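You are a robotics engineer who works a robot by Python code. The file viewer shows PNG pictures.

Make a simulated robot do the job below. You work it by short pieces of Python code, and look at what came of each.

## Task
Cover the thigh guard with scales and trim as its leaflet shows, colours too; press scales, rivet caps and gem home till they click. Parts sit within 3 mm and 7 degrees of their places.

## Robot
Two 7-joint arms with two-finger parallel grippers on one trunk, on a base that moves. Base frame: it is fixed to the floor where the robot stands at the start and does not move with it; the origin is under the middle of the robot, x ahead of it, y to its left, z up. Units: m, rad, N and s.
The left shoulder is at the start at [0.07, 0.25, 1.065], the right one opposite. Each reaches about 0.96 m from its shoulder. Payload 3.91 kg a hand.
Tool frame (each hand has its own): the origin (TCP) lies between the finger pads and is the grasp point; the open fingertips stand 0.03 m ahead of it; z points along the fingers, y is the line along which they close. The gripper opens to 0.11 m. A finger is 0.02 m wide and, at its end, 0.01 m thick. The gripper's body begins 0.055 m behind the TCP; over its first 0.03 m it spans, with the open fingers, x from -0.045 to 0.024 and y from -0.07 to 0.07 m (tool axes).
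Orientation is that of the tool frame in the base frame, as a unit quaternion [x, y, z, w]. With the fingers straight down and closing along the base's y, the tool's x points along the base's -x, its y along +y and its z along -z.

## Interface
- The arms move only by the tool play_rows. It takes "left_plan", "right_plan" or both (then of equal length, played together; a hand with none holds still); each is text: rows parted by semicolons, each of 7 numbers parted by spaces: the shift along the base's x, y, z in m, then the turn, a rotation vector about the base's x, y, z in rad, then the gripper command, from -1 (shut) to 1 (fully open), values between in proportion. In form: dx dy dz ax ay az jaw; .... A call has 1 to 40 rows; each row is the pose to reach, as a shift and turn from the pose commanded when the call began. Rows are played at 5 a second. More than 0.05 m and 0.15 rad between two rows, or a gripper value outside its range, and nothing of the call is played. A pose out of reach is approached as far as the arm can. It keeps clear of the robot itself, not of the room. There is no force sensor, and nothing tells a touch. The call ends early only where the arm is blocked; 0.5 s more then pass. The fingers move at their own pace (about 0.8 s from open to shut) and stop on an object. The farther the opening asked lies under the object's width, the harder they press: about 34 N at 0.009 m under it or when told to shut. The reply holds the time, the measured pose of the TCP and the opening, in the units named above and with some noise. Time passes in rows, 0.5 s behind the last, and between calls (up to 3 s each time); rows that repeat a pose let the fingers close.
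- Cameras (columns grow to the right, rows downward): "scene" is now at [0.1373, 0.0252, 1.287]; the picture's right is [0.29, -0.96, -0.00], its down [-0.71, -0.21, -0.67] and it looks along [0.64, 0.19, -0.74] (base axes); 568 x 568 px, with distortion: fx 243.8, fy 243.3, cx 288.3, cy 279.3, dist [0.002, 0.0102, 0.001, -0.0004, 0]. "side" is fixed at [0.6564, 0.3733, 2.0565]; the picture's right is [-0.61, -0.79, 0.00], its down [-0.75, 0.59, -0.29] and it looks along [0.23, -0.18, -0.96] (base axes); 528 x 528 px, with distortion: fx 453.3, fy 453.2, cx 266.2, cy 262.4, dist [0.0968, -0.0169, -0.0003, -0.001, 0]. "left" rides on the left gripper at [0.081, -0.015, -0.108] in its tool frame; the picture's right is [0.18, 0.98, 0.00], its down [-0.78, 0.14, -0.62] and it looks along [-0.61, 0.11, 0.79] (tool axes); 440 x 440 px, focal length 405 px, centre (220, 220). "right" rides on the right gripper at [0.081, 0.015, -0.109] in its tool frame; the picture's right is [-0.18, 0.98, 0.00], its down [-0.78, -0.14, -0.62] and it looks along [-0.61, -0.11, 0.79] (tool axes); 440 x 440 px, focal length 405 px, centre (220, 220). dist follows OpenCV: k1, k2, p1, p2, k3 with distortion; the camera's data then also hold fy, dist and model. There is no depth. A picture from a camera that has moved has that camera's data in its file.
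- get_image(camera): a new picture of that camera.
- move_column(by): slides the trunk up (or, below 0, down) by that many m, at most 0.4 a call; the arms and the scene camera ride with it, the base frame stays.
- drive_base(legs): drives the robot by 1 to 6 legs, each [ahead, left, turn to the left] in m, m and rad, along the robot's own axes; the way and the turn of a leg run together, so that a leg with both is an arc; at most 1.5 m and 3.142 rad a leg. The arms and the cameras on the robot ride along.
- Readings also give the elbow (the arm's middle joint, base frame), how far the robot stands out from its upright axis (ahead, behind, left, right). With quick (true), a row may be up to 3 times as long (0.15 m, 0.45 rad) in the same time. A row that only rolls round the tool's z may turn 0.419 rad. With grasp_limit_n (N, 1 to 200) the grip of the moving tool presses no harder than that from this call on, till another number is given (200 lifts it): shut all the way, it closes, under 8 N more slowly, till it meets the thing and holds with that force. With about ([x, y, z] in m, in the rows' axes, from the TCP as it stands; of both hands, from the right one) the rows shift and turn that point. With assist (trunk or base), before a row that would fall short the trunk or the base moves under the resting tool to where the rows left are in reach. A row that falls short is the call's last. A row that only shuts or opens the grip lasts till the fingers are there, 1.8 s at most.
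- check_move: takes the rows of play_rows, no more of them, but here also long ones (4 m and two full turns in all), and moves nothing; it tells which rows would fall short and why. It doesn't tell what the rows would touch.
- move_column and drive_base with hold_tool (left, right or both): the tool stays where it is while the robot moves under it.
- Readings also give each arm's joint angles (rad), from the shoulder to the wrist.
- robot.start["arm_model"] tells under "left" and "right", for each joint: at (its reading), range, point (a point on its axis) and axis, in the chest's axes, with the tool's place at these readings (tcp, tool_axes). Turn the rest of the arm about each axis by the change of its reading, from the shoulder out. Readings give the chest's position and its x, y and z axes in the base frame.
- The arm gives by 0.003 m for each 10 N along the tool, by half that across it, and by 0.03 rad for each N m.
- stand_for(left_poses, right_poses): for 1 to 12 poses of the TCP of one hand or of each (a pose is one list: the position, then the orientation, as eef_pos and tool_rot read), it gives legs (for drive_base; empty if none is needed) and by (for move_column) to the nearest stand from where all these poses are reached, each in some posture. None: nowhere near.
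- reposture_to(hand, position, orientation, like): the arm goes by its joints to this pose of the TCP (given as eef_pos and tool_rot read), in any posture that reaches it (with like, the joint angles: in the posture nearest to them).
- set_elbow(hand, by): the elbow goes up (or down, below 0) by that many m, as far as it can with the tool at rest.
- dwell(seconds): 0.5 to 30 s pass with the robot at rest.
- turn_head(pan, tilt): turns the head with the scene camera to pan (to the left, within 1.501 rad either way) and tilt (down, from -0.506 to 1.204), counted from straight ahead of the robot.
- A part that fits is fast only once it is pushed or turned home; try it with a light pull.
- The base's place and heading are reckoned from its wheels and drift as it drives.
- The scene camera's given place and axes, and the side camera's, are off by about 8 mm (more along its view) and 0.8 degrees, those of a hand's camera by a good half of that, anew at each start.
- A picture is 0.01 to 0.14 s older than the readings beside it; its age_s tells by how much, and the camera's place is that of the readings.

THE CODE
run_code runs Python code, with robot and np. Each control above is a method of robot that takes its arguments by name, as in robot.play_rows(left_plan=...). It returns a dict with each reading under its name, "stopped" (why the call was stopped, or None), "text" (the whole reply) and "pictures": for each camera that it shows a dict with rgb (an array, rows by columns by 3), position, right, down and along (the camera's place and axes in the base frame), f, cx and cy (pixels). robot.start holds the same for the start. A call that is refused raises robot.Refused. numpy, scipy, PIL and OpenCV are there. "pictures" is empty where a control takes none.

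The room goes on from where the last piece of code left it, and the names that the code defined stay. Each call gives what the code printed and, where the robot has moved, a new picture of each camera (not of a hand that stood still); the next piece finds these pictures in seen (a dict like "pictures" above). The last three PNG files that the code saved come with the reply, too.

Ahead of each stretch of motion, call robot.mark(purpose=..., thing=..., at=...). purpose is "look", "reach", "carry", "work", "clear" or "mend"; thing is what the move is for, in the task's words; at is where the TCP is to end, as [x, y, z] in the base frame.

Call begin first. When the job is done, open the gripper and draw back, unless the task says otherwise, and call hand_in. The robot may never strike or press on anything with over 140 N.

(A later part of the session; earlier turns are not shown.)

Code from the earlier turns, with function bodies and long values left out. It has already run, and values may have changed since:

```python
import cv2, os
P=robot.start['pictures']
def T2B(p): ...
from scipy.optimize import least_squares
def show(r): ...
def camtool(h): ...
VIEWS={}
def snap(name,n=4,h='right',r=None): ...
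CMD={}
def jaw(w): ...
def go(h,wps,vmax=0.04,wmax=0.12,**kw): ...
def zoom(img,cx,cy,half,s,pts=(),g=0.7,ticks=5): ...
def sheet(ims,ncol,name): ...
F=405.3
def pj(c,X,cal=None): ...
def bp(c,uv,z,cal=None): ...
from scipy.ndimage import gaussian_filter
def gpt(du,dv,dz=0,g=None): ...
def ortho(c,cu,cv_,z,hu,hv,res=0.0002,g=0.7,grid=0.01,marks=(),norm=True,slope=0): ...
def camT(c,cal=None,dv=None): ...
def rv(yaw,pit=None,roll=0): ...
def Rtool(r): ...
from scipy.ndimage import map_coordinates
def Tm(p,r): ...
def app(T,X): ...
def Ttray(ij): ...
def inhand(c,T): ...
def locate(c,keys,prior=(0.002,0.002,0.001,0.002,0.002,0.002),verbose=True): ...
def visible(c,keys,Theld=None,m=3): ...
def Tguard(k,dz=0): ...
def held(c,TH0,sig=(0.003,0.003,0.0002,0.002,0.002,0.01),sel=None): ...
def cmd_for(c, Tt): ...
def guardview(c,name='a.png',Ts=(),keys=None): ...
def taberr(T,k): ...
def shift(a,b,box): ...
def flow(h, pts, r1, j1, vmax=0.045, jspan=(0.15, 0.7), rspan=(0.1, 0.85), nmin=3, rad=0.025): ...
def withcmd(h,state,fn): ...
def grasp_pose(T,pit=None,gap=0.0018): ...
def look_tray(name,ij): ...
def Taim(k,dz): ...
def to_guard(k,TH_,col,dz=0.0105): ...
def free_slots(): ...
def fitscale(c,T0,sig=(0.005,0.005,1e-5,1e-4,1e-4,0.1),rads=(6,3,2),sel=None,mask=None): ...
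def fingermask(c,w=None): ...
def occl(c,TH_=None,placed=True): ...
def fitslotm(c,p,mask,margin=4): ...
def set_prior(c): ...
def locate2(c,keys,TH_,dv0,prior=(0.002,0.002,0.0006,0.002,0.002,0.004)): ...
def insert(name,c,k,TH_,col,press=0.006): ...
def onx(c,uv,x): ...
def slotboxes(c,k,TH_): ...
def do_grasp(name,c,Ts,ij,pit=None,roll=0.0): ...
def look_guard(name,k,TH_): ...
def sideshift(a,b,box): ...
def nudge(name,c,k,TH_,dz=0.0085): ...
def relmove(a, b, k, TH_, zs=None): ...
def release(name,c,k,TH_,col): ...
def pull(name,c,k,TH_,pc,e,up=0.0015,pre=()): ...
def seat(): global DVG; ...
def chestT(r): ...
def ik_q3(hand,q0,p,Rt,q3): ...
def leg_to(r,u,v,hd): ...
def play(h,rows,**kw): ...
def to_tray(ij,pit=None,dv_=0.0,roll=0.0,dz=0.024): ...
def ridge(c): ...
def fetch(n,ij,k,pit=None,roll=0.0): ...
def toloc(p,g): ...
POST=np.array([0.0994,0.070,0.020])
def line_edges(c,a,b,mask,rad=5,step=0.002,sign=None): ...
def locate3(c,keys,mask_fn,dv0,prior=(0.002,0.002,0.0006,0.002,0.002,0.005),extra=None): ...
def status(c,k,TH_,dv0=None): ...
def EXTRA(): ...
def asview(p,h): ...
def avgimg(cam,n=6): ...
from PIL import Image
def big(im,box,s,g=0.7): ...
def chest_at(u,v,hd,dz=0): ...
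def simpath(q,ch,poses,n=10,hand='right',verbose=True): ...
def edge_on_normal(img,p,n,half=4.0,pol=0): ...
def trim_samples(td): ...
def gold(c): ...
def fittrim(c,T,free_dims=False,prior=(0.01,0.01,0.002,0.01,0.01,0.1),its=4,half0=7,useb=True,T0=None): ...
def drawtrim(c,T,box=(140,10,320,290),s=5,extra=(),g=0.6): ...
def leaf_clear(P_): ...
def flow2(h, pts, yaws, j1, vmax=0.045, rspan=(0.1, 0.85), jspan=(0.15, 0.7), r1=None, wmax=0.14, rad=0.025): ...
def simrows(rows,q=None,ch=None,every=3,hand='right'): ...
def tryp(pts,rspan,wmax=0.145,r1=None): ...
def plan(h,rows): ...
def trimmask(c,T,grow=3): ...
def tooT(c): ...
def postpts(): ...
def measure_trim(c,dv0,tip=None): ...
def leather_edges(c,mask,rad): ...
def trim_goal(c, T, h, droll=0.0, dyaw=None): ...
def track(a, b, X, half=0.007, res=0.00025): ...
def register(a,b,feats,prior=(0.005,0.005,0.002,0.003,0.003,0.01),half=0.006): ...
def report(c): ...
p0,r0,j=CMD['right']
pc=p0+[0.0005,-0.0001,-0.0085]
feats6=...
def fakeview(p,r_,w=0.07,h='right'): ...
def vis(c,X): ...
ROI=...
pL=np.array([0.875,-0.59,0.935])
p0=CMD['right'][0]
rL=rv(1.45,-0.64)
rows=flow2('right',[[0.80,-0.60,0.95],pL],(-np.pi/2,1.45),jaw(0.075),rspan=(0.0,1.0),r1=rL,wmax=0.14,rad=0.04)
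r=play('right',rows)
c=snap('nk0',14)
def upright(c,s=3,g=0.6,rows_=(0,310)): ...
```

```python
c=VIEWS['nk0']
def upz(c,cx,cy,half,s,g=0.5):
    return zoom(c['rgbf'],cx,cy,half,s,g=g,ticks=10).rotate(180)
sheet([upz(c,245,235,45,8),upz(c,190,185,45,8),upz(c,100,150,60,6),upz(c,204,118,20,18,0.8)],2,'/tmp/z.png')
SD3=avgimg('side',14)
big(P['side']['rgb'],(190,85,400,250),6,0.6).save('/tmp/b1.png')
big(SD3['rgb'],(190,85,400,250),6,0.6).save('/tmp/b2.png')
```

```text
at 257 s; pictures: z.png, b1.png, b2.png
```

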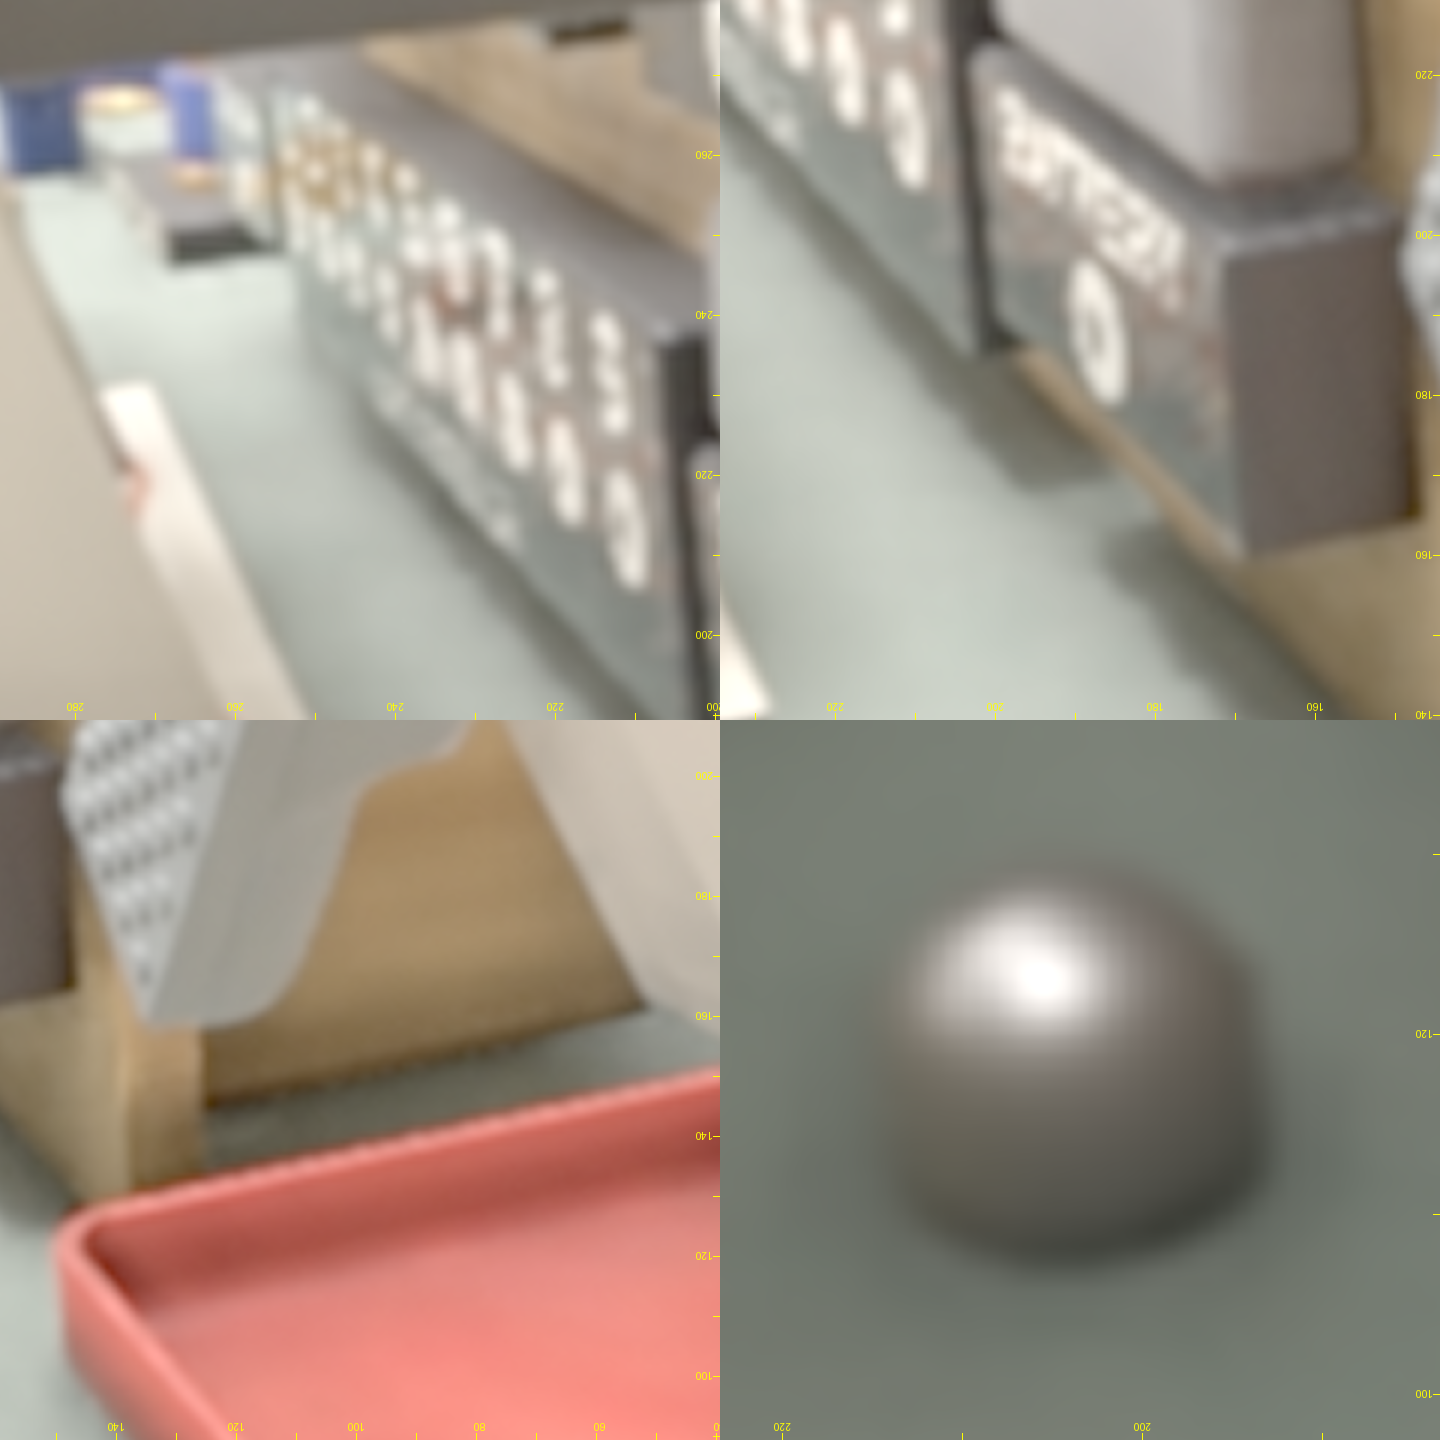

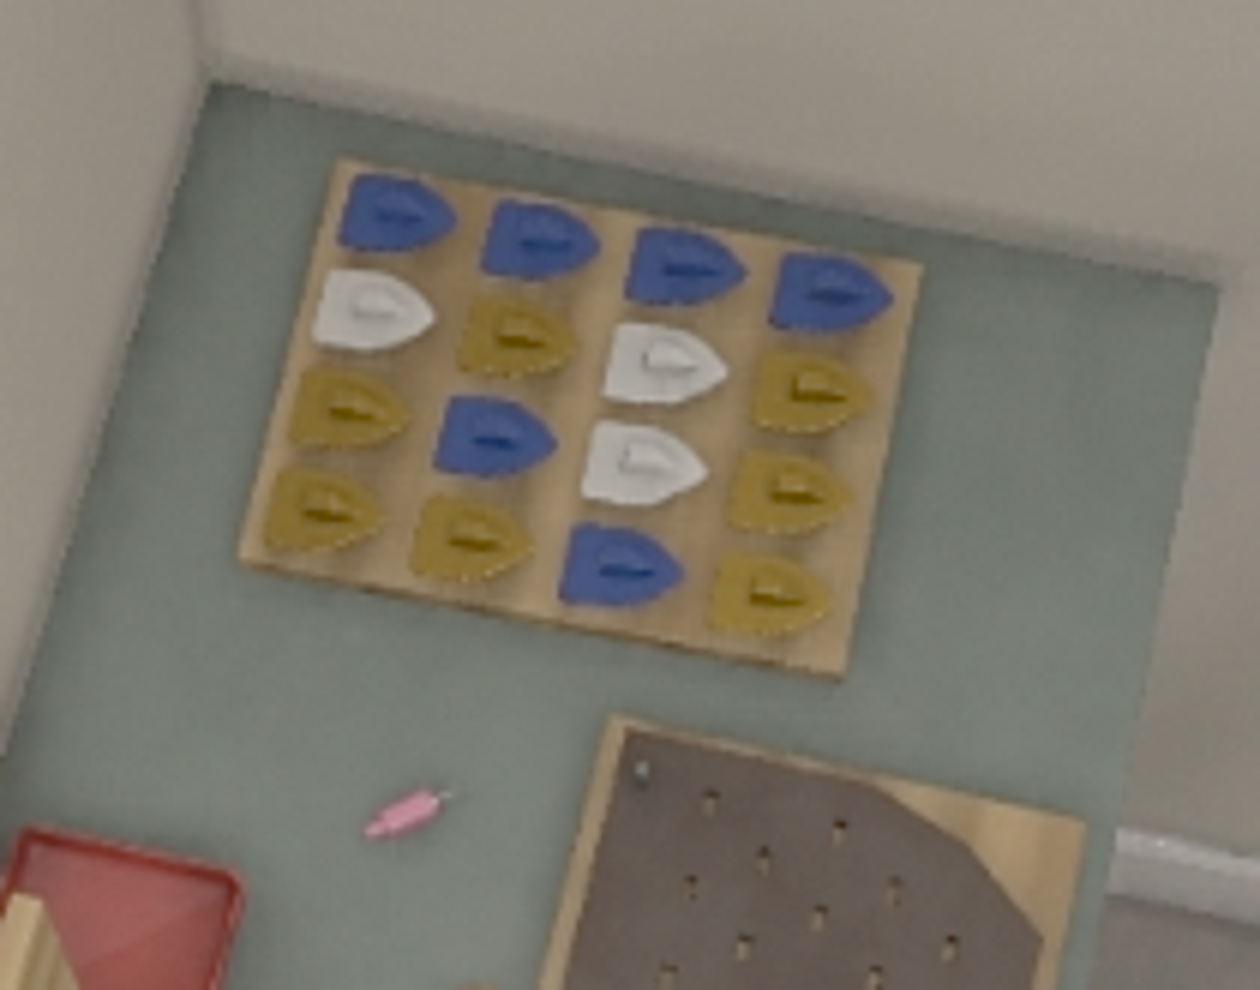

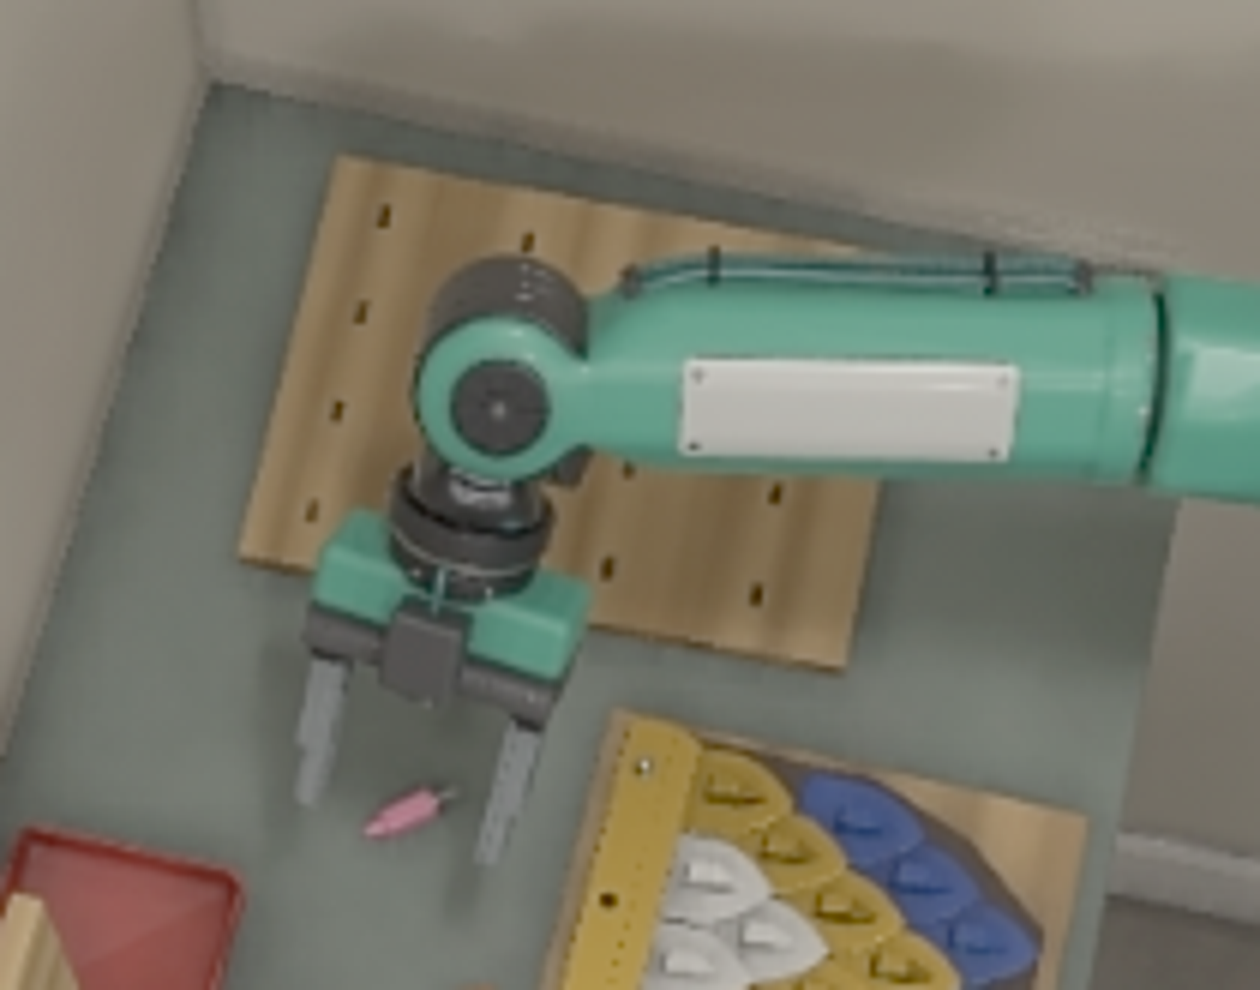

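```python
c=VIEWS['nk0']
if 'dv' in c: del c['dv']
U3=lambda X,Y:np.array([439-(X-1)/3,309-(Y-1)/3])
def onplane(c,uv,ax,val):
    o,R=camT(c);d=R@np.r_[(np.array(uv)-219.5)/F,1];return o+d*(val-o[ax])/d[ax]
print('cam',camT(c)[0])
print('post tip',bp(c,U3(78,792),0.840),'model',gpt(POST[0],POST[1],0.02))
print('board foot',bp(c,U3(760,405),0.8),bp(c,U3(860,520),0.8))
print('leaflet base corner',bp(c,U3(633,510),0.802),bp(c,U3(5,630),0.802),'wedge',bp(c,U3(562,420),0.802))
ub=bp(c,U3(860,520),0.8)[0]
for nm,xy in dict(batt_back_bot=(878,432),batt_back_top=(868,318),board_edge=(880,150),box2_back_bot=(848,152),box2_back_top=(843,82),cell=(856,200)).items():print(nm,onplane(c,U3(*xy),0,ub))
vb=onplane(c,U3(878,432),0,ub)[1];vb2=onplane(c,U3(848,152),0,ub)[1]
print('batt front',onplane(c,U3(812,445),1,vb),onplane(c,U3(803,335),1,vb),'box2 front',onplane(c,U3(779,165),1,vb2))
print('tray corner',bp(c,U3(872,560),0.815),bp(c,U3(875,605),0.80),bp(c,U3(1100,890),0.80))
print('yellow plug',bp(c,U3(490,590),0.806),bp(c,U3(500,645),0.805),'orange',bp(c,U3(537,797),0.805))
def capprof(r=0.009,h1=0.009,h2=0.005):
    a=np.linspace(0,np.pi/2,7);return [(r,0),(r,h1)]+[(r*np.cos(t),h1+h2*np.sin(t)) for t in a[1:]]
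def sil(c,X,prof,R=None):
    th=np.linspace(0,2*np.pi,48,endpoint=False)
    Pp=np.array([[r*np.cos(t),r*np.sin(t),z] for r,z in prof for t in th]);Pp=Pp if R is None else Pp@R.T
    uv=pj(c,np.array(X)+Pp);return cv2.convexHull(uv.astype(np.float32))[:,0]
base=bp(c,[204.5,106.8],0.80);o=camT(c)[0];d=(base-o)*[1,1,0];d/=np.linalg.norm(d);C1=base+0.009*d;print('cap',C1)
zoom(c['rgbf'],204,118,18,22,pts=sil(c,C1,capprof()),g=0.8).save('/tmp/z.png')
```

```text
cam [ 0.8456 -0.7254  0.9777]
post tip [ 0.7757 -0.5126  0.84  ] model [ 0.7783 -0.52    0.8401]
board foot [ 0.9766 -0.2993  0.8   ] [ 0.9732 -0.4044  0.8   ]
leaflet base corner [ 0.909 -0.37   0.802] [ 0.7188 -0.3631  0.802 ] wedge [ 0.9011 -0.281   0.802 ]
batt_back_bot [ 0.9732 -0.4226  0.8363]
batt_back_top [ 0.9732 -0.4203  0.8701]
board_edge [ 0.9732 -0.4349  0.9201]
box2_back_bot [ 0.9732 -0.4132  0.9166]
box2_back_top [ 0.9732 -0.4128  0.9359]
cell [ 0.9732 -0.4168  0.9036]
batt front [ 0.953  -0.4226  0.8364] [ 0.9528 -0.4226  0.8694] box2 front [ 0.9529 -0.4132  0.9158]
tray corner [ 0.9563 -0.4536  0.815 ] [ 0.9573 -0.4512  0.8   ] [ 0.9545 -0.5587  0.8   ]
yellow plug [ 0.8585 -0.409   0.806 ] [ 0.8577 -0.4371  0.805 ] orange [ 0.8579 -0.4999  0.805 ]
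cap [ 0.9165 -0.4246  0.8   ]
at 257 s; pictures: z.png
```

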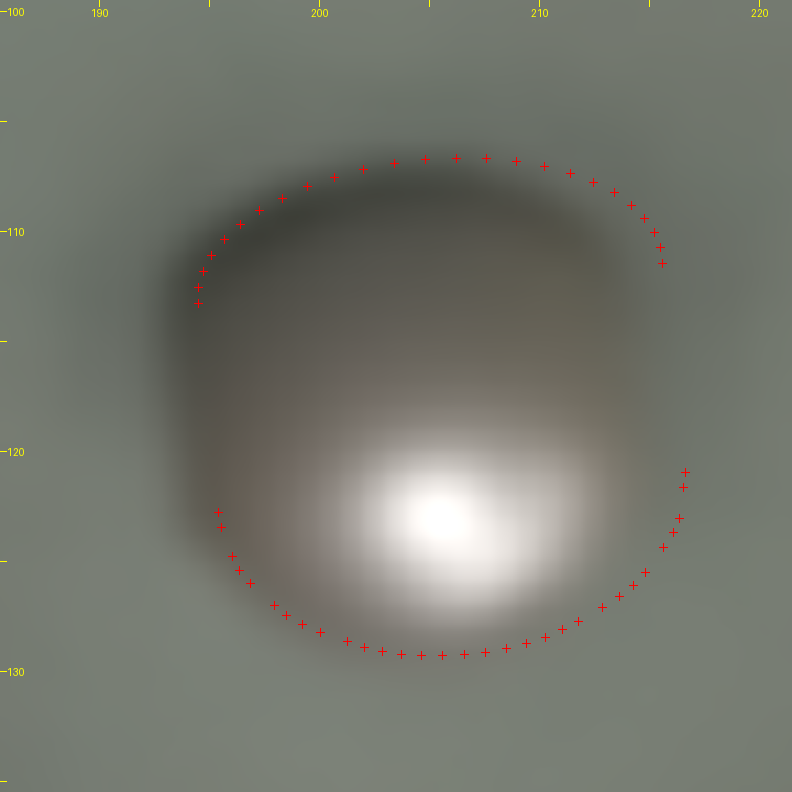

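```python
def boxpts(x,y,z,st=0.008):
    g=[np.linspace(a,b,max(2,int((b-a)/st)+1)) for a,b in(x,y,z)];return np.array(np.meshgrid(*g)).reshape(3,-1).T
def handpts(w):
    Ps=[boxpts((-0.045,0.024),(-0.07,0.07),(-0.085,-0.055)),boxpts((-0.04,0.03),(-0.065,0.065),(-0.12,-0.085)),boxpts((0.06,0.105),(-0.008,0.038),(-0.14,-0.095))]
    for s in(1,-1):
        Ps+=[boxpts((-0.01,0.01),sorted((s*w/2,s*(w/2+0.0105))),(0.0,0.03),0.004),boxpts((-0.011,0.011),sorted((s*w/2,s*(w/2+0.017))),(-0.055,0.0095),0.004)]
    th=np.linspace(0,2*np.pi,24);Ps.append(np.array([[0.047*np.cos(t),0.047*np.sin(t),z] for t in th for z in np.arange(-0.17,-0.119,0.01)]))
    Ps.append(np.array([[0.065*np.cos(t)*np.cos(p),0.065*np.sin(t)*np.cos(p),-0.19+0.065*np.sin(p)] for t in th for p in np.linspace(-1.4,1.4,9)]))
    return np.concatenate(Ps)
def dbox(P_,lo,hi):return np.linalg.norm(np.maximum(np.maximum(np.array(lo)-P_,P_-np.array(hi)),0),axis=1).min()
def nookclear(p,r_,w,dv=0.0):
    W=np.array(p)+handpts(w)@Rtool(r_).T;W=W-[0,dv,0]
    return dict(boxes=dbox(W,(0.953,-0.4226,0.83),(0.98,0.1,1.15)),board=dbox(W,(0.973,-0.437,0.8),(0.99,0.1,1.2)),tray=dbox(W,(0.954,-0.56,0.8),(1.07,-0.45,0.82)),leaf=leaf_clear(W+[0,-0.015,0]).min(),bench=W[:,2].min()-0.8,sign=dbox(W,(0.98,-0.42,1.15),(1.08,0.1,1.6)))
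C1=np.array([0.918,-0.425,0.80])
def cap_grasp(C_,yaw,pit,gap=0.0015,xoff=0.004):
    # TCP such that the cap's axis crosses the fingertip edge xoff from its middle (towards the low corner)
    r_=rv(yaw,pit);R=Rtool(r_);hx=np.array([np.cos(yaw),np.sin(yaw),0])
    low=0.01*abs(np.sin(pit));tip=np.array(C_)+[0,0,gap+low]+hx*xoff*np.cos(pit)*np.sign(-pit)
    return tip-0.0297*R[:,2],r_
for yw,pt_ in[(0.5,-0.3),(0.65,-0.3),(0.65,-0.35),(0.7,-0.4),(0.55,-0.35),(0.9,-0.4)]:
    p,r_=cap_grasp(C1,yw,pt_,xoff=0.002);print(yw,pt_,np.round(p,4),{k:round(float(v),3) for k,v in nookclear(p,r_,0.03).items()})
```

```text
0.5 -0.3 [ 0.912  -0.4283  0.8328] {'boxes': 0.012, 'board': 0.023, 'tray': 0.016, 'leaf': 0.022, 'bench': 0.001, 'sign': 0.119}
0.65 -0.3 [ 0.9125 -0.4292  0.8328] {'boxes': 0.01, 'board': 0.017, 'tray': 0.014, 'leaf': 0.031, 'bench': 0.001, 'sign': 0.118}
0.65 -0.35 [ 0.9114 -0.43    0.8328] {'boxes': 0.014, 'board': 0.022, 'tray': 0.015, 'leaf': 0.036, 'bench': 0.001, 'sign': 0.126}
0.7 -0.4 [ 0.9106 -0.4313  0.8327] {'boxes': 0.018, 'board': 0.024, 'tray': 0.015, 'leaf': 0.045, 'bench': 0.001, 'sign': 0.134}
0.55 -0.35 [ 0.9109 -0.4293  0.8328] {'boxes': 0.016, 'board': 0.026, 'tray': 0.016, 'leaf': 0.03, 'bench': 0.001, 'sign': 0.127}
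0.9 -0.4 [ 0.912  -0.4326  0.8327] {'boxes': 0.014, 'board': 0.015, 'tray': 0.014, 'leaf': 0.048, 'bench': 0.001, 'sign': 0.131}
at 257 s; pictures: none, as the robot has not moved
```

```python
YW,PT=0.62,-0.36
pg,rg_=cap_grasp(C1+[0.001,-0.004,0],YW,PT,xoff=0.002);ph=pg-0.04*Rtool(rg_)[:,2]
rows=flow2('right',[ph-0.04*Rtool(rg_)[:,2]+[0,-0.02,0],ph],(1.45,YW),jaw(0.036),rspan=(0.0,0.8),jspan=(0,0.6),r1=rg_,rad=0.03)
for p,R,j in rows:
    cl=nookclear(p,R.as_rotvec(),(j+1)*0.055,-0.008);print(np.round(p,3),min(cl,key=cl.get),round(min(cl.values()),3))
simrows(rows);ck=robot.check_move(right_plan=plan('right',rows));print(ck['text'][:200]);assert 'every row' in ck['text']
r=play('right',rows)
c=snap('c1h',14);upright(c).save('/tmp/o.png')
uv=pj(c,C1+[0,0,0.007])[0];zoom(c['rgbf'],uv[0],uv[1],40,12,pts=sil(c,C1,capprof()),g=0.8).save('/tmp/z.png')
```

```text
[ 0.876 -0.583  0.933] tray 0.091
[ 0.878 -0.569  0.93 ] tray 0.088
[ 0.881 -0.542  0.924] tray 0.083
[ 0.885 -0.508  0.916] leaf 0.076
[ 0.89  -0.475  0.905] leaf 0.042
[ 0.895 -0.455  0.887] leaf 0.03
[ 0.899 -0.446  0.876] leaf 0.024
[ 0.901 -0.442  0.87 ] leaf 0.025
1 [ 0.876 -0.583  0.933] e 0.0000 [ 0.94  0.96 -1.    1.38  1.77 -1.28 -1.18] elbow [ 0.485 -0.752  1.111]
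4 [ 0.885 -0.508  0.916] e 0.0000 [ 0.96  0.91 -1.12  1.6   1.41 -1.12 -0.47] elbow [ 0.502 -0.74   1.105]
7 [ 0.899 -0.446  0.876] e 0.0000 [ 0.97  0.75 -1.2   1.59  1.12 -1.16  0.05] elbow [ 0.544 -0.7    1.08 ]
8 [ 0.901 -0.442  0.87 ] e 0.0000 [ 0.97  0.74 -1.2   1.58  1.12 -1.16  0.05] elbow [ 0.546 -0.696  1.077]
every row is in reach
t 258.7 stopped None T [ 0.9007 -0.441   0.8697] w 0.0359 elbow [ 0.541 -0.698  1.078] q [ 0.96  0.75 -1.2   1.6   1.11 -1.16  0.07] chest z 1.2451
c1h tool [ 0.8998 -0.4408  0.8702] rot [ 0.1103 -0.3493  0.6062] cmd-meas [ 0.6924 -1.3485  0.102 ] [0.0013 0.001  0.007 ]
at 259 s; pictures: scene, right, side, o.png, z.png
```

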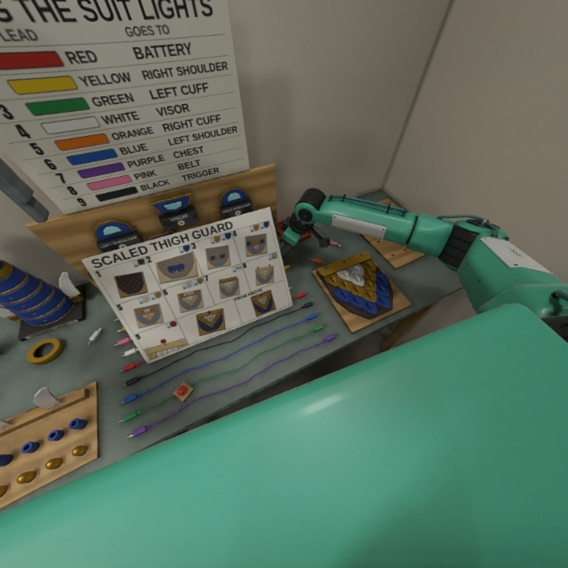

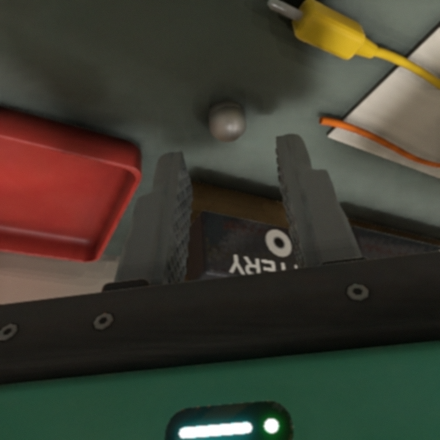

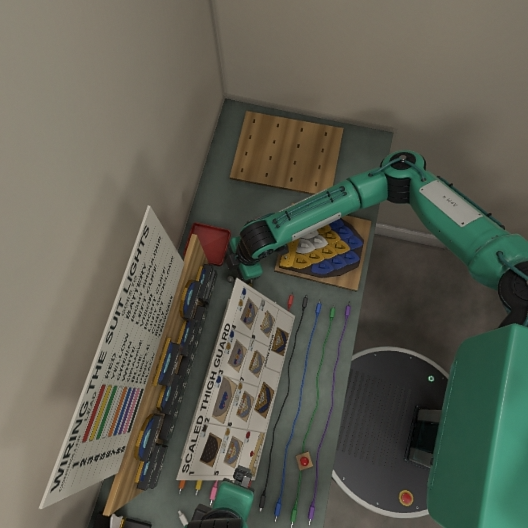

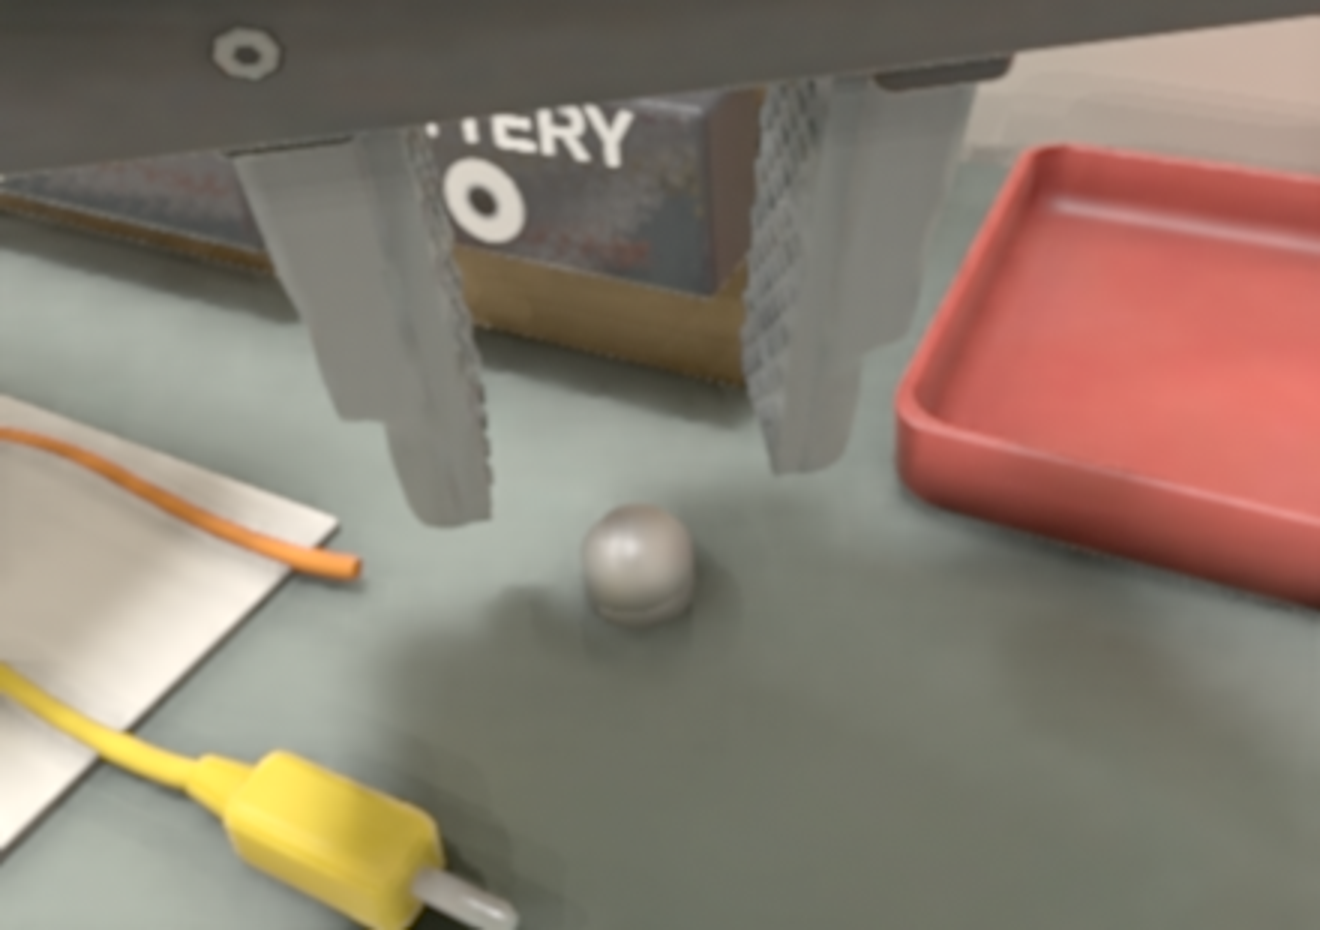

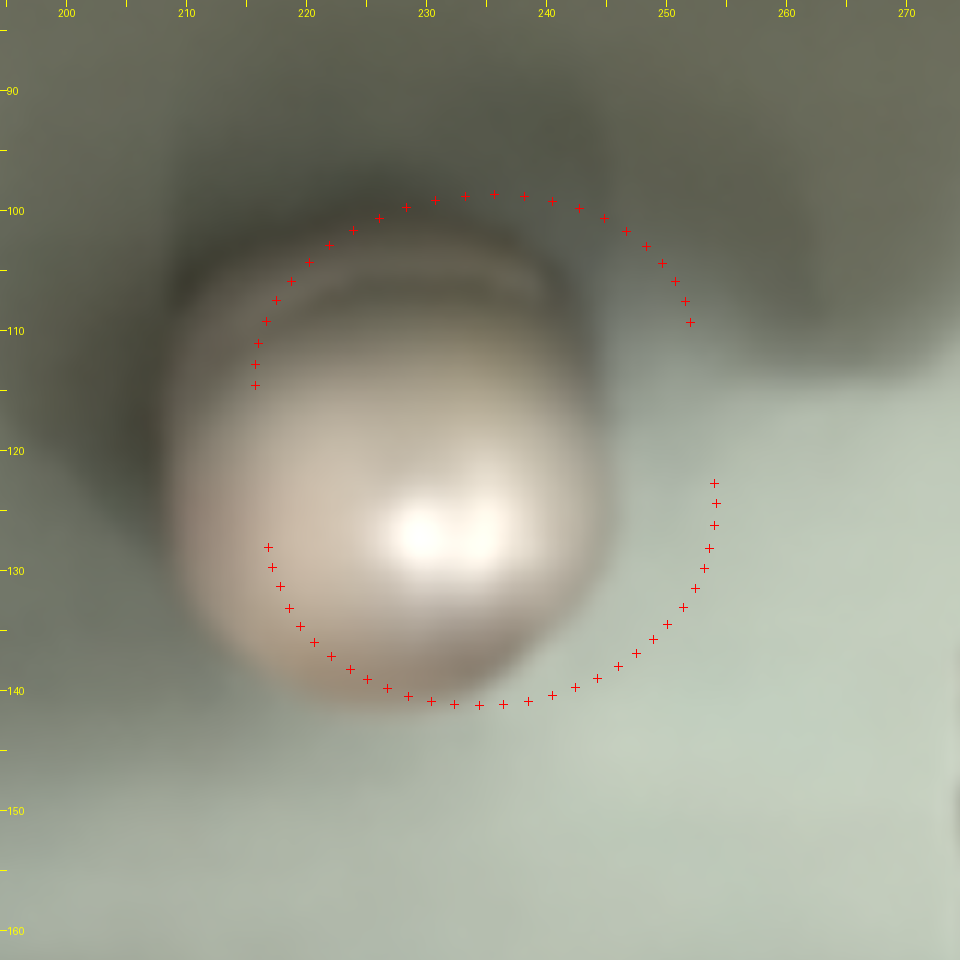

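```python
def densify(h,step=2.0):
    h=np.vstack([h,h[:1]]);s=np.r_[0,np.cumsum(np.linalg.norm(np.diff(h,axis=0),axis=1))];t=np.arange(0,s[-1],step)
    P_=np.c_[np.interp(t,s,h[:,0]),np.interp(t,s,h[:,1])];T_=np.roll(P_,-1,0)-np.roll(P_,1,0);T_/=np.linalg.norm(T_,axis=1)[:,None]
    N=np.c_[T_[:,1],-T_[:,0]];N*=np.sign(((P_-P_.mean(0))*N).sum(1))[:,None];return P_,N
def coledge(c,p,n,half):
    s=np.arange(-half-1.5,half+1.51,0.25);t=np.array([-n[1],n[0]]);Q=p+s[:,None,None]*n+np.array([-1,0,1])[None,:,None]*t
    if Q.min()<1 or Q.max()>438:return None
    f=c['rgbf'];pr=np.array([map_coordinates(f[...,k],[Q[...,1],Q[...,0]],order=1).mean(1) for k in range(3)])
    L=np.log(pr+10);ch=np.array([L.mean(0),3*(L[0]-L[1]),2*(L[1]-L[2])]);g=np.sqrt((np.gradient(gaussian_filter(ch,(0,2.0)),axis=1)**2).sum(0))*4
    i=6+g[6:-6].argmax()
    if i<=6 or i>=len(s)-7:return None
    lo,hi=i-5,i+6;w=np.clip(g[lo:hi]-0.5*g[i],0,None);return (s[lo:hi]*w).sum()/w.sum(),g[i]
def fitrev(c,X,proff,par,free,sigX=(0.01,0.01,1e-5),halfs=(5,3,2),mask=None,R=None,gmin=0.03,sigp=0.003,quiet=False):
    X0=np.array(X,float);par=np.array(par,float);x=np.r_[np.zeros(3),np.zeros(len(par))];m=fingermask(c) if mask is None else mask
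    sg=np.r_[sigX,[sigp if f else 1e-6 for f in free]]
    for half in halfs:
        P_,N=densify(sil(c,X0+x[:3],proff(*(par+x[3:])),R));ob=[];nn=[]
        for p,n in zip(P_,N):
            q=np.round(p+n*1.0).astype(int)
            if q.min()<0 or q.max()>439 or m[q[1],q[0]]:continue
            e=coledge(c,p,n,half)
            if e is not None and e[1]>gmin:ob.append(p+e[0]*n);nn.append(n)
        ob=np.array(ob);nn=np.array(nn)
        def res(x):
            h=sil(c,X0+x[:3],proff(*(par+x[3:])),R).astype(float)
            th=np.linspace(0,2*np.pi,96,endpoint=False);Pp=np.array([[r*np.cos(t),r*np.sin(t),z] for r,z in proff(*(par+x[3:])) for t in th]);Pp=Pp if R is None else Pp@R.T
            uv=pj(c,X0+x[:3]+Pp);return np.r_[((uv@nn.T).max(0)-(ob*nn).sum(1))/0.4,x/sg]
        s=least_squares(res,x,loss='soft_l1',x_scale=1e-3,diff_step=None);x=s.x
    rs=s.fun[:len(ob)]*0.4
    if not quiet:print('rev',np.round(X0+x[:3],5),'par',np.round((par+x[3:])*1000,2),'n',len(ob),'mad %.2f'%np.median(np.abs(rs)))
    return X0+x[:3],par+x[3:],ob
c=VIEWS['c1h']
Cg=bp(c,[227,114.5],0.80);print(Cg)
C1h,CP,ob=fitrev(c,Cg,capprof,[0.0088,0.008,0.005],[1,1,1])
uv=pj(c,C1h+[0,0,0.007])[0]
sheet([zoom(c['rgbf'],uv[0],uv[1],30,11,pts=ob,g=0.8),zoom(c['rgbf'],uv[0],uv[1],30,11,pts=densify(sil(c,C1h,capprof(*CP)),3)[0],g=0.8)],2,'/tmp/z.png')
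print('box corner',onplane(c,U3(712,295),2,0.836),'board foot',bp(c,U3(600,357),0.8),'leaf corner',bp(c,U3(338,522),0.802))
```

```text
[ 0.9203 -0.4277  0.8   ]
rev [ 0.9213 -0.4275  0.8   ] par [9.09 6.45 5.98] n 63 mad 0.14
box corner [ 0.9546 -0.4276  0.836 ] board foot [ 0.9751 -0.3911  0.8   ] leaf corner [ 0.9116 -0.3729  0.802 ]
at 259 s; pictures: z.png
```

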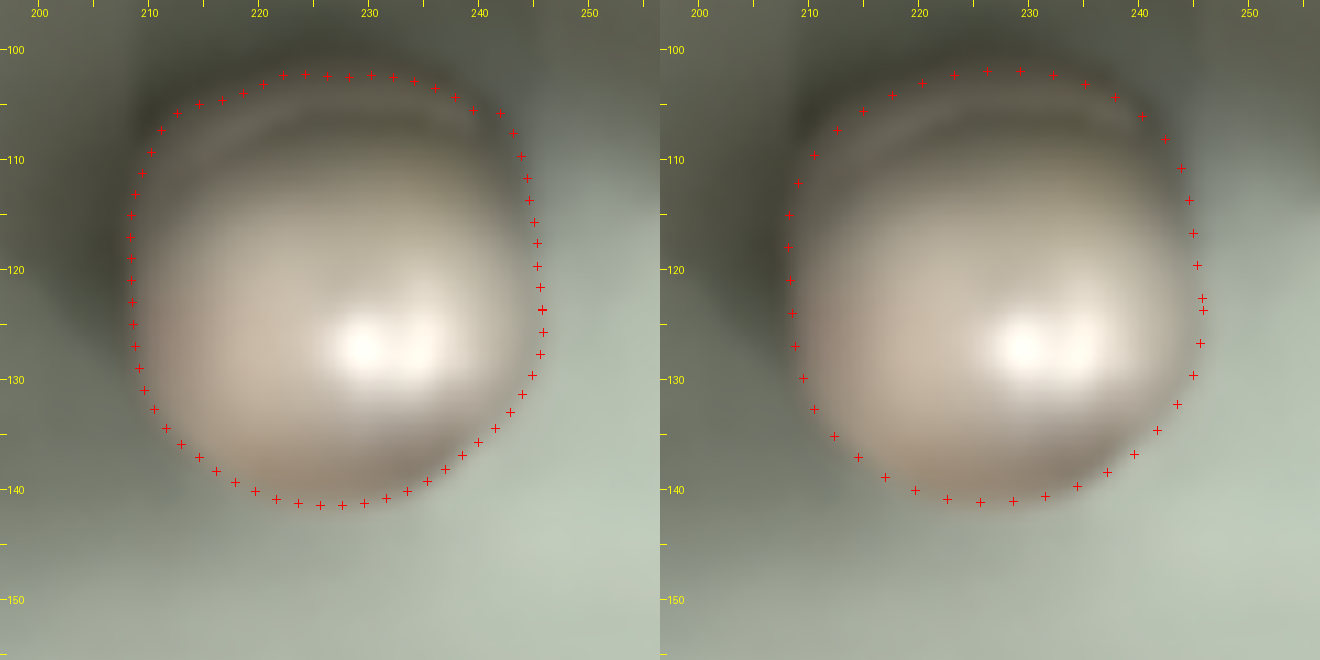

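```python
c=VIEWS['c1h']
pg,rg_=cap_grasp(C1h,YW,PT,gap=0.0013,xoff=0.0045);print(pg,{k:round(float(v),3) for k,v in nookclear(pg-[0.0016,0,0],rg_,0.027,-0.005).items()})
pc,rc_=cmd_for(c,Tm(pg,Rtool(rg_)));p0=CMD['right'][0];print(pc)
robot.mark(purpose='reach',thing='first rivet cap',at=list(map(float,T2B(pg))))
r=play('right',flow('right',[pc+[-0.002,-0.0015,0.014],pc+[0,0,0.0005]],rc_,jaw(0.028),jspan=(0,0.6),rspan=(0,0.6),nmin=4))
c=snap('c1g',12)
C1g,CP2,ob=fitrev(c,C1h,capprof,CP,[1,1,1],halfs=(8,4,2))
print('cap in tool',np.round(app(np.linalg.inv(tooT(c)),C1g)[0]*1000,2),'wanted',np.round(app(np.linalg.inv(Tm(pg,Rtool(rg_))),C1h)[0]*1000,2))
uv=pj(c,C1g+[0,0,0.007])[0]
sheet([zoom(c['rgbf'],uv[0],uv[1],50,7,pts=ob,g=0.7),zoom(c['rgbf'],uv[0],uv[1],50,7,g=0.7)],2,'/tmp/z.png')
```

```text
[ 0.9162 -0.4312  0.8326] {'boxes': 0.011, 'board': 0.019, 'tray': 0.015, 'leaf': 0.032, 'bench': 0.001, 'sign': 0.125}
[ 0.9169 -0.4325  0.8327]
t 260.0 stopped None T [ 0.9153 -0.433   0.8314] w 0.0283 elbow [ 0.557 -0.678  1.062] q [ 0.96  0.68 -1.23  1.49  1.1  -1.1   0.03] chest z 1.2433
c1g tool [ 0.9153 -0.4308  0.8334] rot [ 0.1145 -0.3443  0.6172] cmd-meas [ 1.6033 -1.6791 -0.1562] [-0.0016 -0.0031  0.003 ]
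rev [ 0.9206 -0.4276  0.8   ] par [9.19 6.04 8.54] n 78 mad 0.28
cap in tool [ 5.92 -0.59 33.41] wanted [ 5.64  0.   32.73]
at 260 s; pictures: scene, right, side, z.png
```

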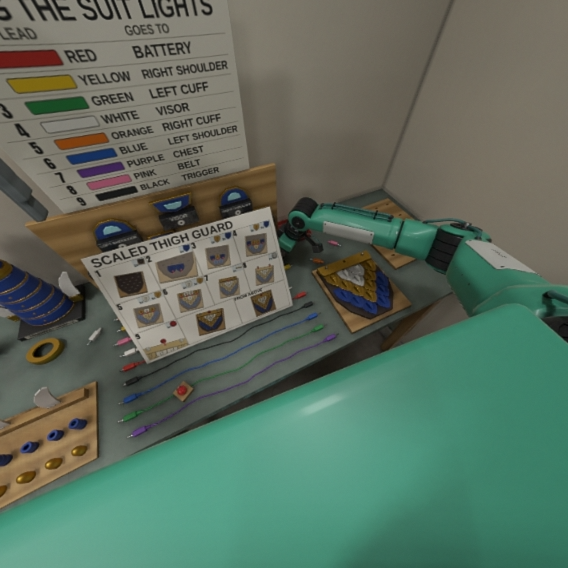

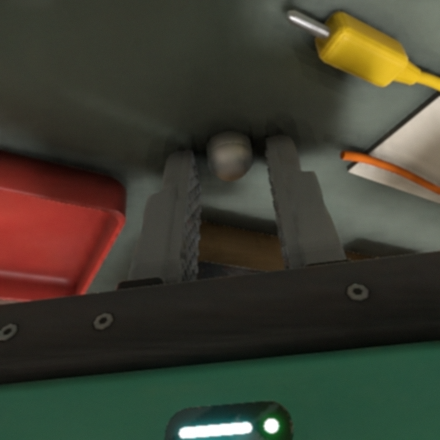

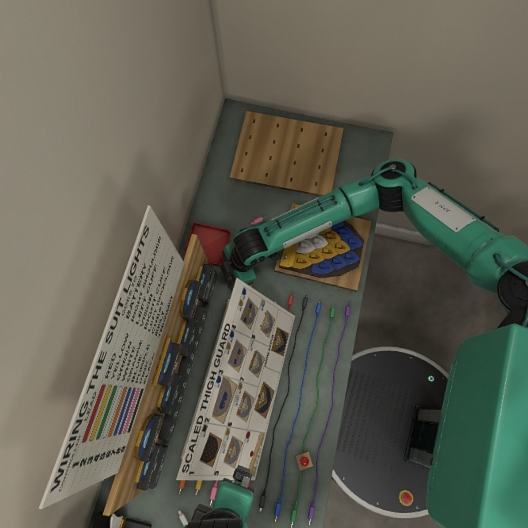

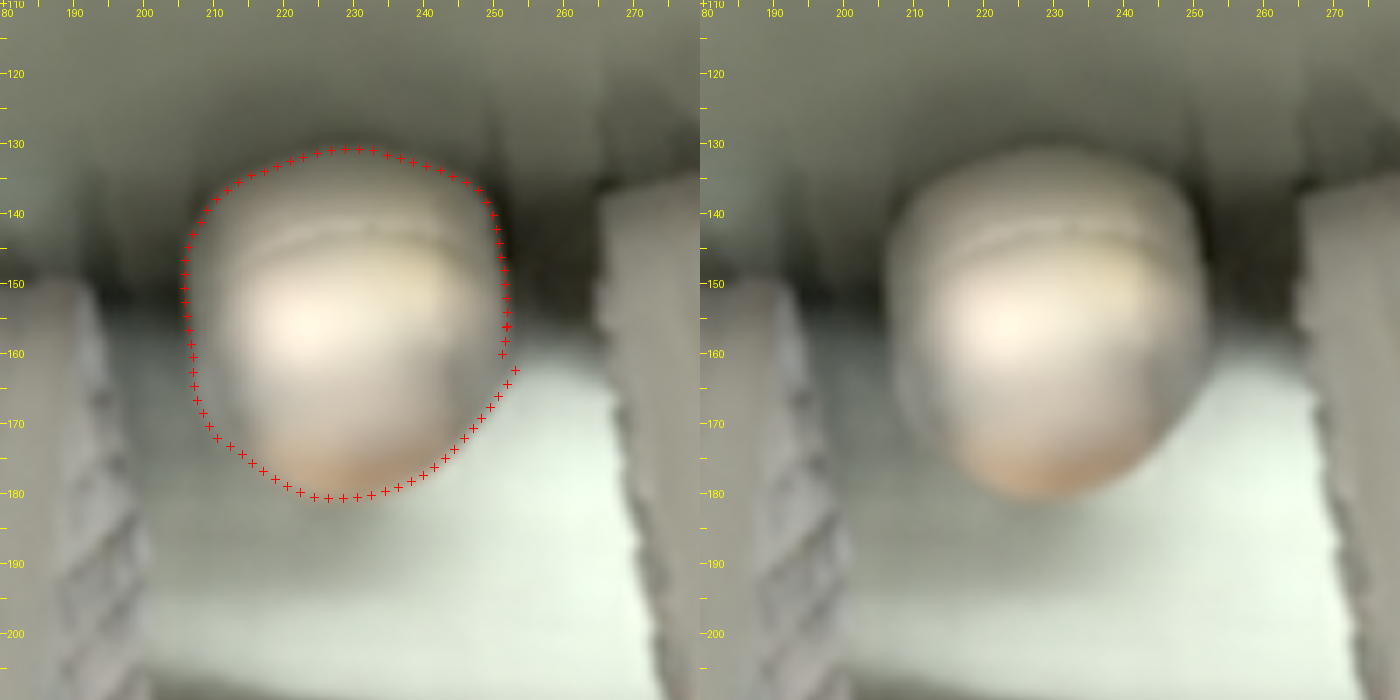

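```python
p0,r0,_=CMD['right'];pc=p0+Rtool(r0)[:,1]*(-0.0005)+[0,0,-0.0005]
r=go('right',[(pc,r0,jaw(0.021),1),(pc,r0,jaw(0.014),1),(pc,r0,jaw(0.007),1),(pc,r0,jaw(0.007),1)]);print(r['right_grip_width'])
c=snap('c1c',12)
C1c,CP3,ob=fitrev(c,C1g,capprof,CP2,[0,0,0],halfs=(4,3,2))
print('cap in tool',np.round(app(np.linalg.inv(tooT(c)),C1c)[0]*1000,2))
uv=pj(c,C1c+[0,0,0.007])[0]
sheet([zoom(c['rgbf'],uv[0],uv[1],50,7,pts=ob,g=0.7),zoom(c['rgbf'],uv[0],uv[1],50,7,g=0.7)],2,'/tmp/z.png')
```

```text
t 261.6 stopped None T [ 0.9154 -0.4337  0.8312] w 0.0166 elbow [ 0.555 -0.68   1.064] q [ 0.95  0.69 -1.24  1.5   1.09 -1.1   0.03] chest z 1.2433
0.0166
c1c tool [ 0.9146 -0.4324  0.8324] rot [ 0.1092 -0.346   0.6193] cmd-meas [ 2.5655 -0.4796  0.2741] [ 0.0037 -0.0014  0.0008]
rev [ 0.9195 -0.4297  0.8   ] par [9.19 6.04 8.54] n 40 mad 0.17
cap in tool [ 6.1  -0.52 32.36]
at 262 s; pictures: scene, right, side, z.png
```

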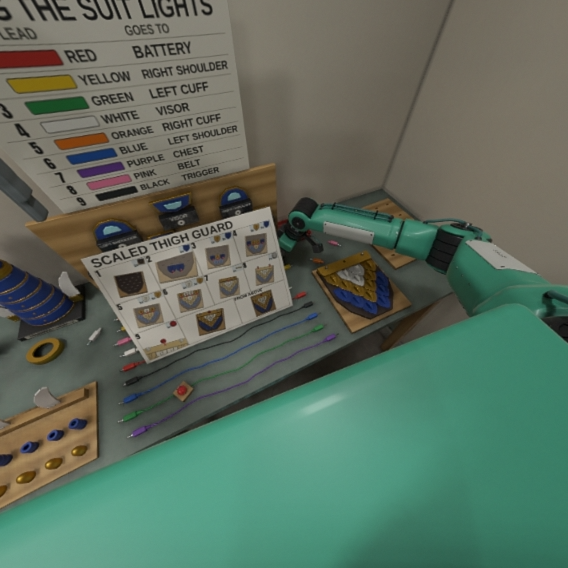

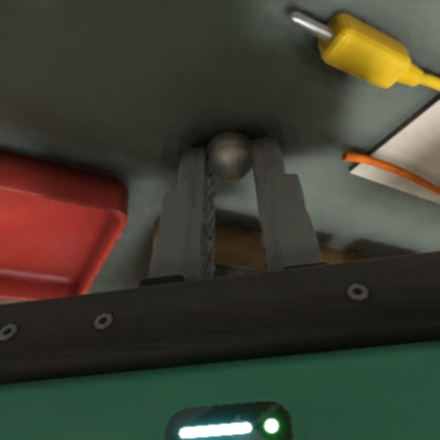

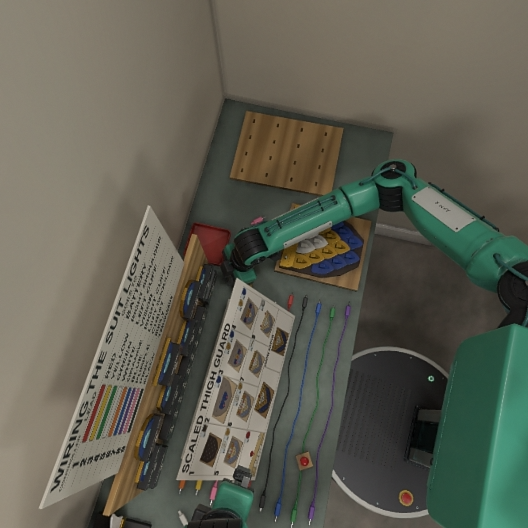

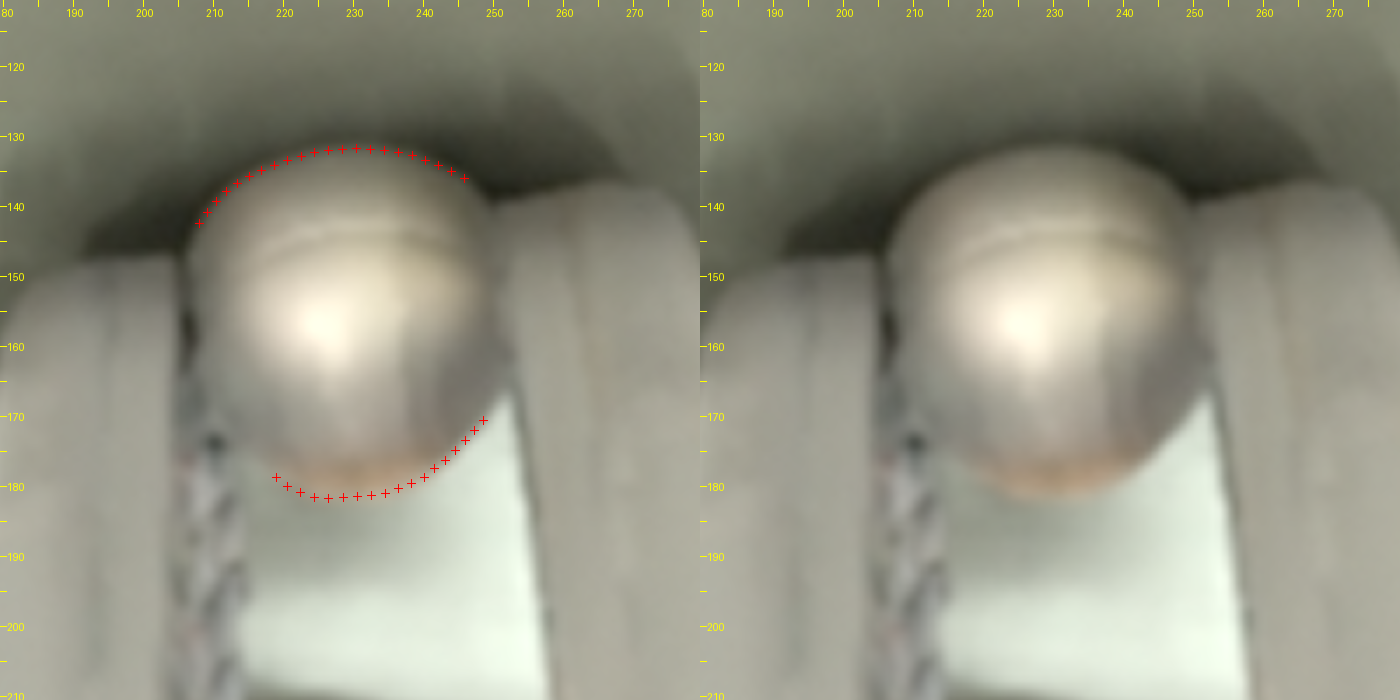

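```python
c=VIEWS['c1c'];o,_=camT(c);Cc=C1c+(o-C1c)/(o[2]-C1c[2])*0.0004
CIN=app(np.linalg.inv(tooT(c)),Cc)[0];AXIN=tooT(c)[:3,:3].T@[0,0,1];print(CIN,AXIN)
p0,r0,j=CMD['right'];Rz_=Rtool(r0)
PL=gpt(POST[0]-0.0005,POST[1]-0.001,0.020);PR=gpt(POST[0]-0.0005,-POST[1]-0.001,0.020)
ph=PL+[0.001,-0.001,0.011]-Rz_@CIN
rows=flow('right',[p0+[-0.004,-0.004,0.025],p0+[-0.04,-0.04,0.065],ph+[0.02,0.01,0.016],ph],r0,j,vmax=0.035)
for p,R,jj in rows:
    cl=nookclear(p,R.as_rotvec(),0.017,-0.004);cl.pop('bench');print(np.round(p,3),min(cl,key=cl.get),round(min(cl.values()),3))
robot.mark(purpose='carry',thing='first rivet cap',at=list(map(float,T2B(PL+[0,0,-0.008]-Rz_@CIN))))
r=play('right',rows)
c=snap('c1p',14);upright(c).save('/tmp/o.png')
print('cap shift',shift(VIEWS['c1c'],c,(208,128,252,184)))
```

```text
[ 0.0064 -0.0005  0.0318] [-0.3495 -0.0025 -0.9369]
[ 0.916 -0.434  0.839] boxes 0.012
[ 0.914 -0.436  0.85 ] boxes 0.015
[ 0.905 -0.445  0.866] boxes 0.027
[ 0.889 -0.461  0.885] leaf 0.037
[ 0.862 -0.48   0.897] leaf 0.04
[ 0.831 -0.496  0.898] leaf 0.052
[ 0.805 -0.509  0.898] leaf 0.071
[ 0.787 -0.518  0.893] leaf 0.085
[ 0.779 -0.522  0.887] leaf 0.09
[ 0.774 -0.525  0.883] leaf 0.093
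t 264.2 stopped None T [ 0.7731 -0.5246  0.883 ] w 0.0166 elbow [ 0.42  -0.782  1.124] q [ 0.84  1.13 -1.18  1.96  1.16 -1.06  0.08] chest z 1.2453
c1p tool [ 0.7716 -0.5247  0.8839] rot [ 0.108  -0.349   0.6187] cmd-meas [ 2.6333  0.0317 -0.857 ] [0.0049 0.0016 0.0014]
cap shift [ 0.77 -3.29  0.64]
at 264 s; pictures: scene, right, side, o.png
```

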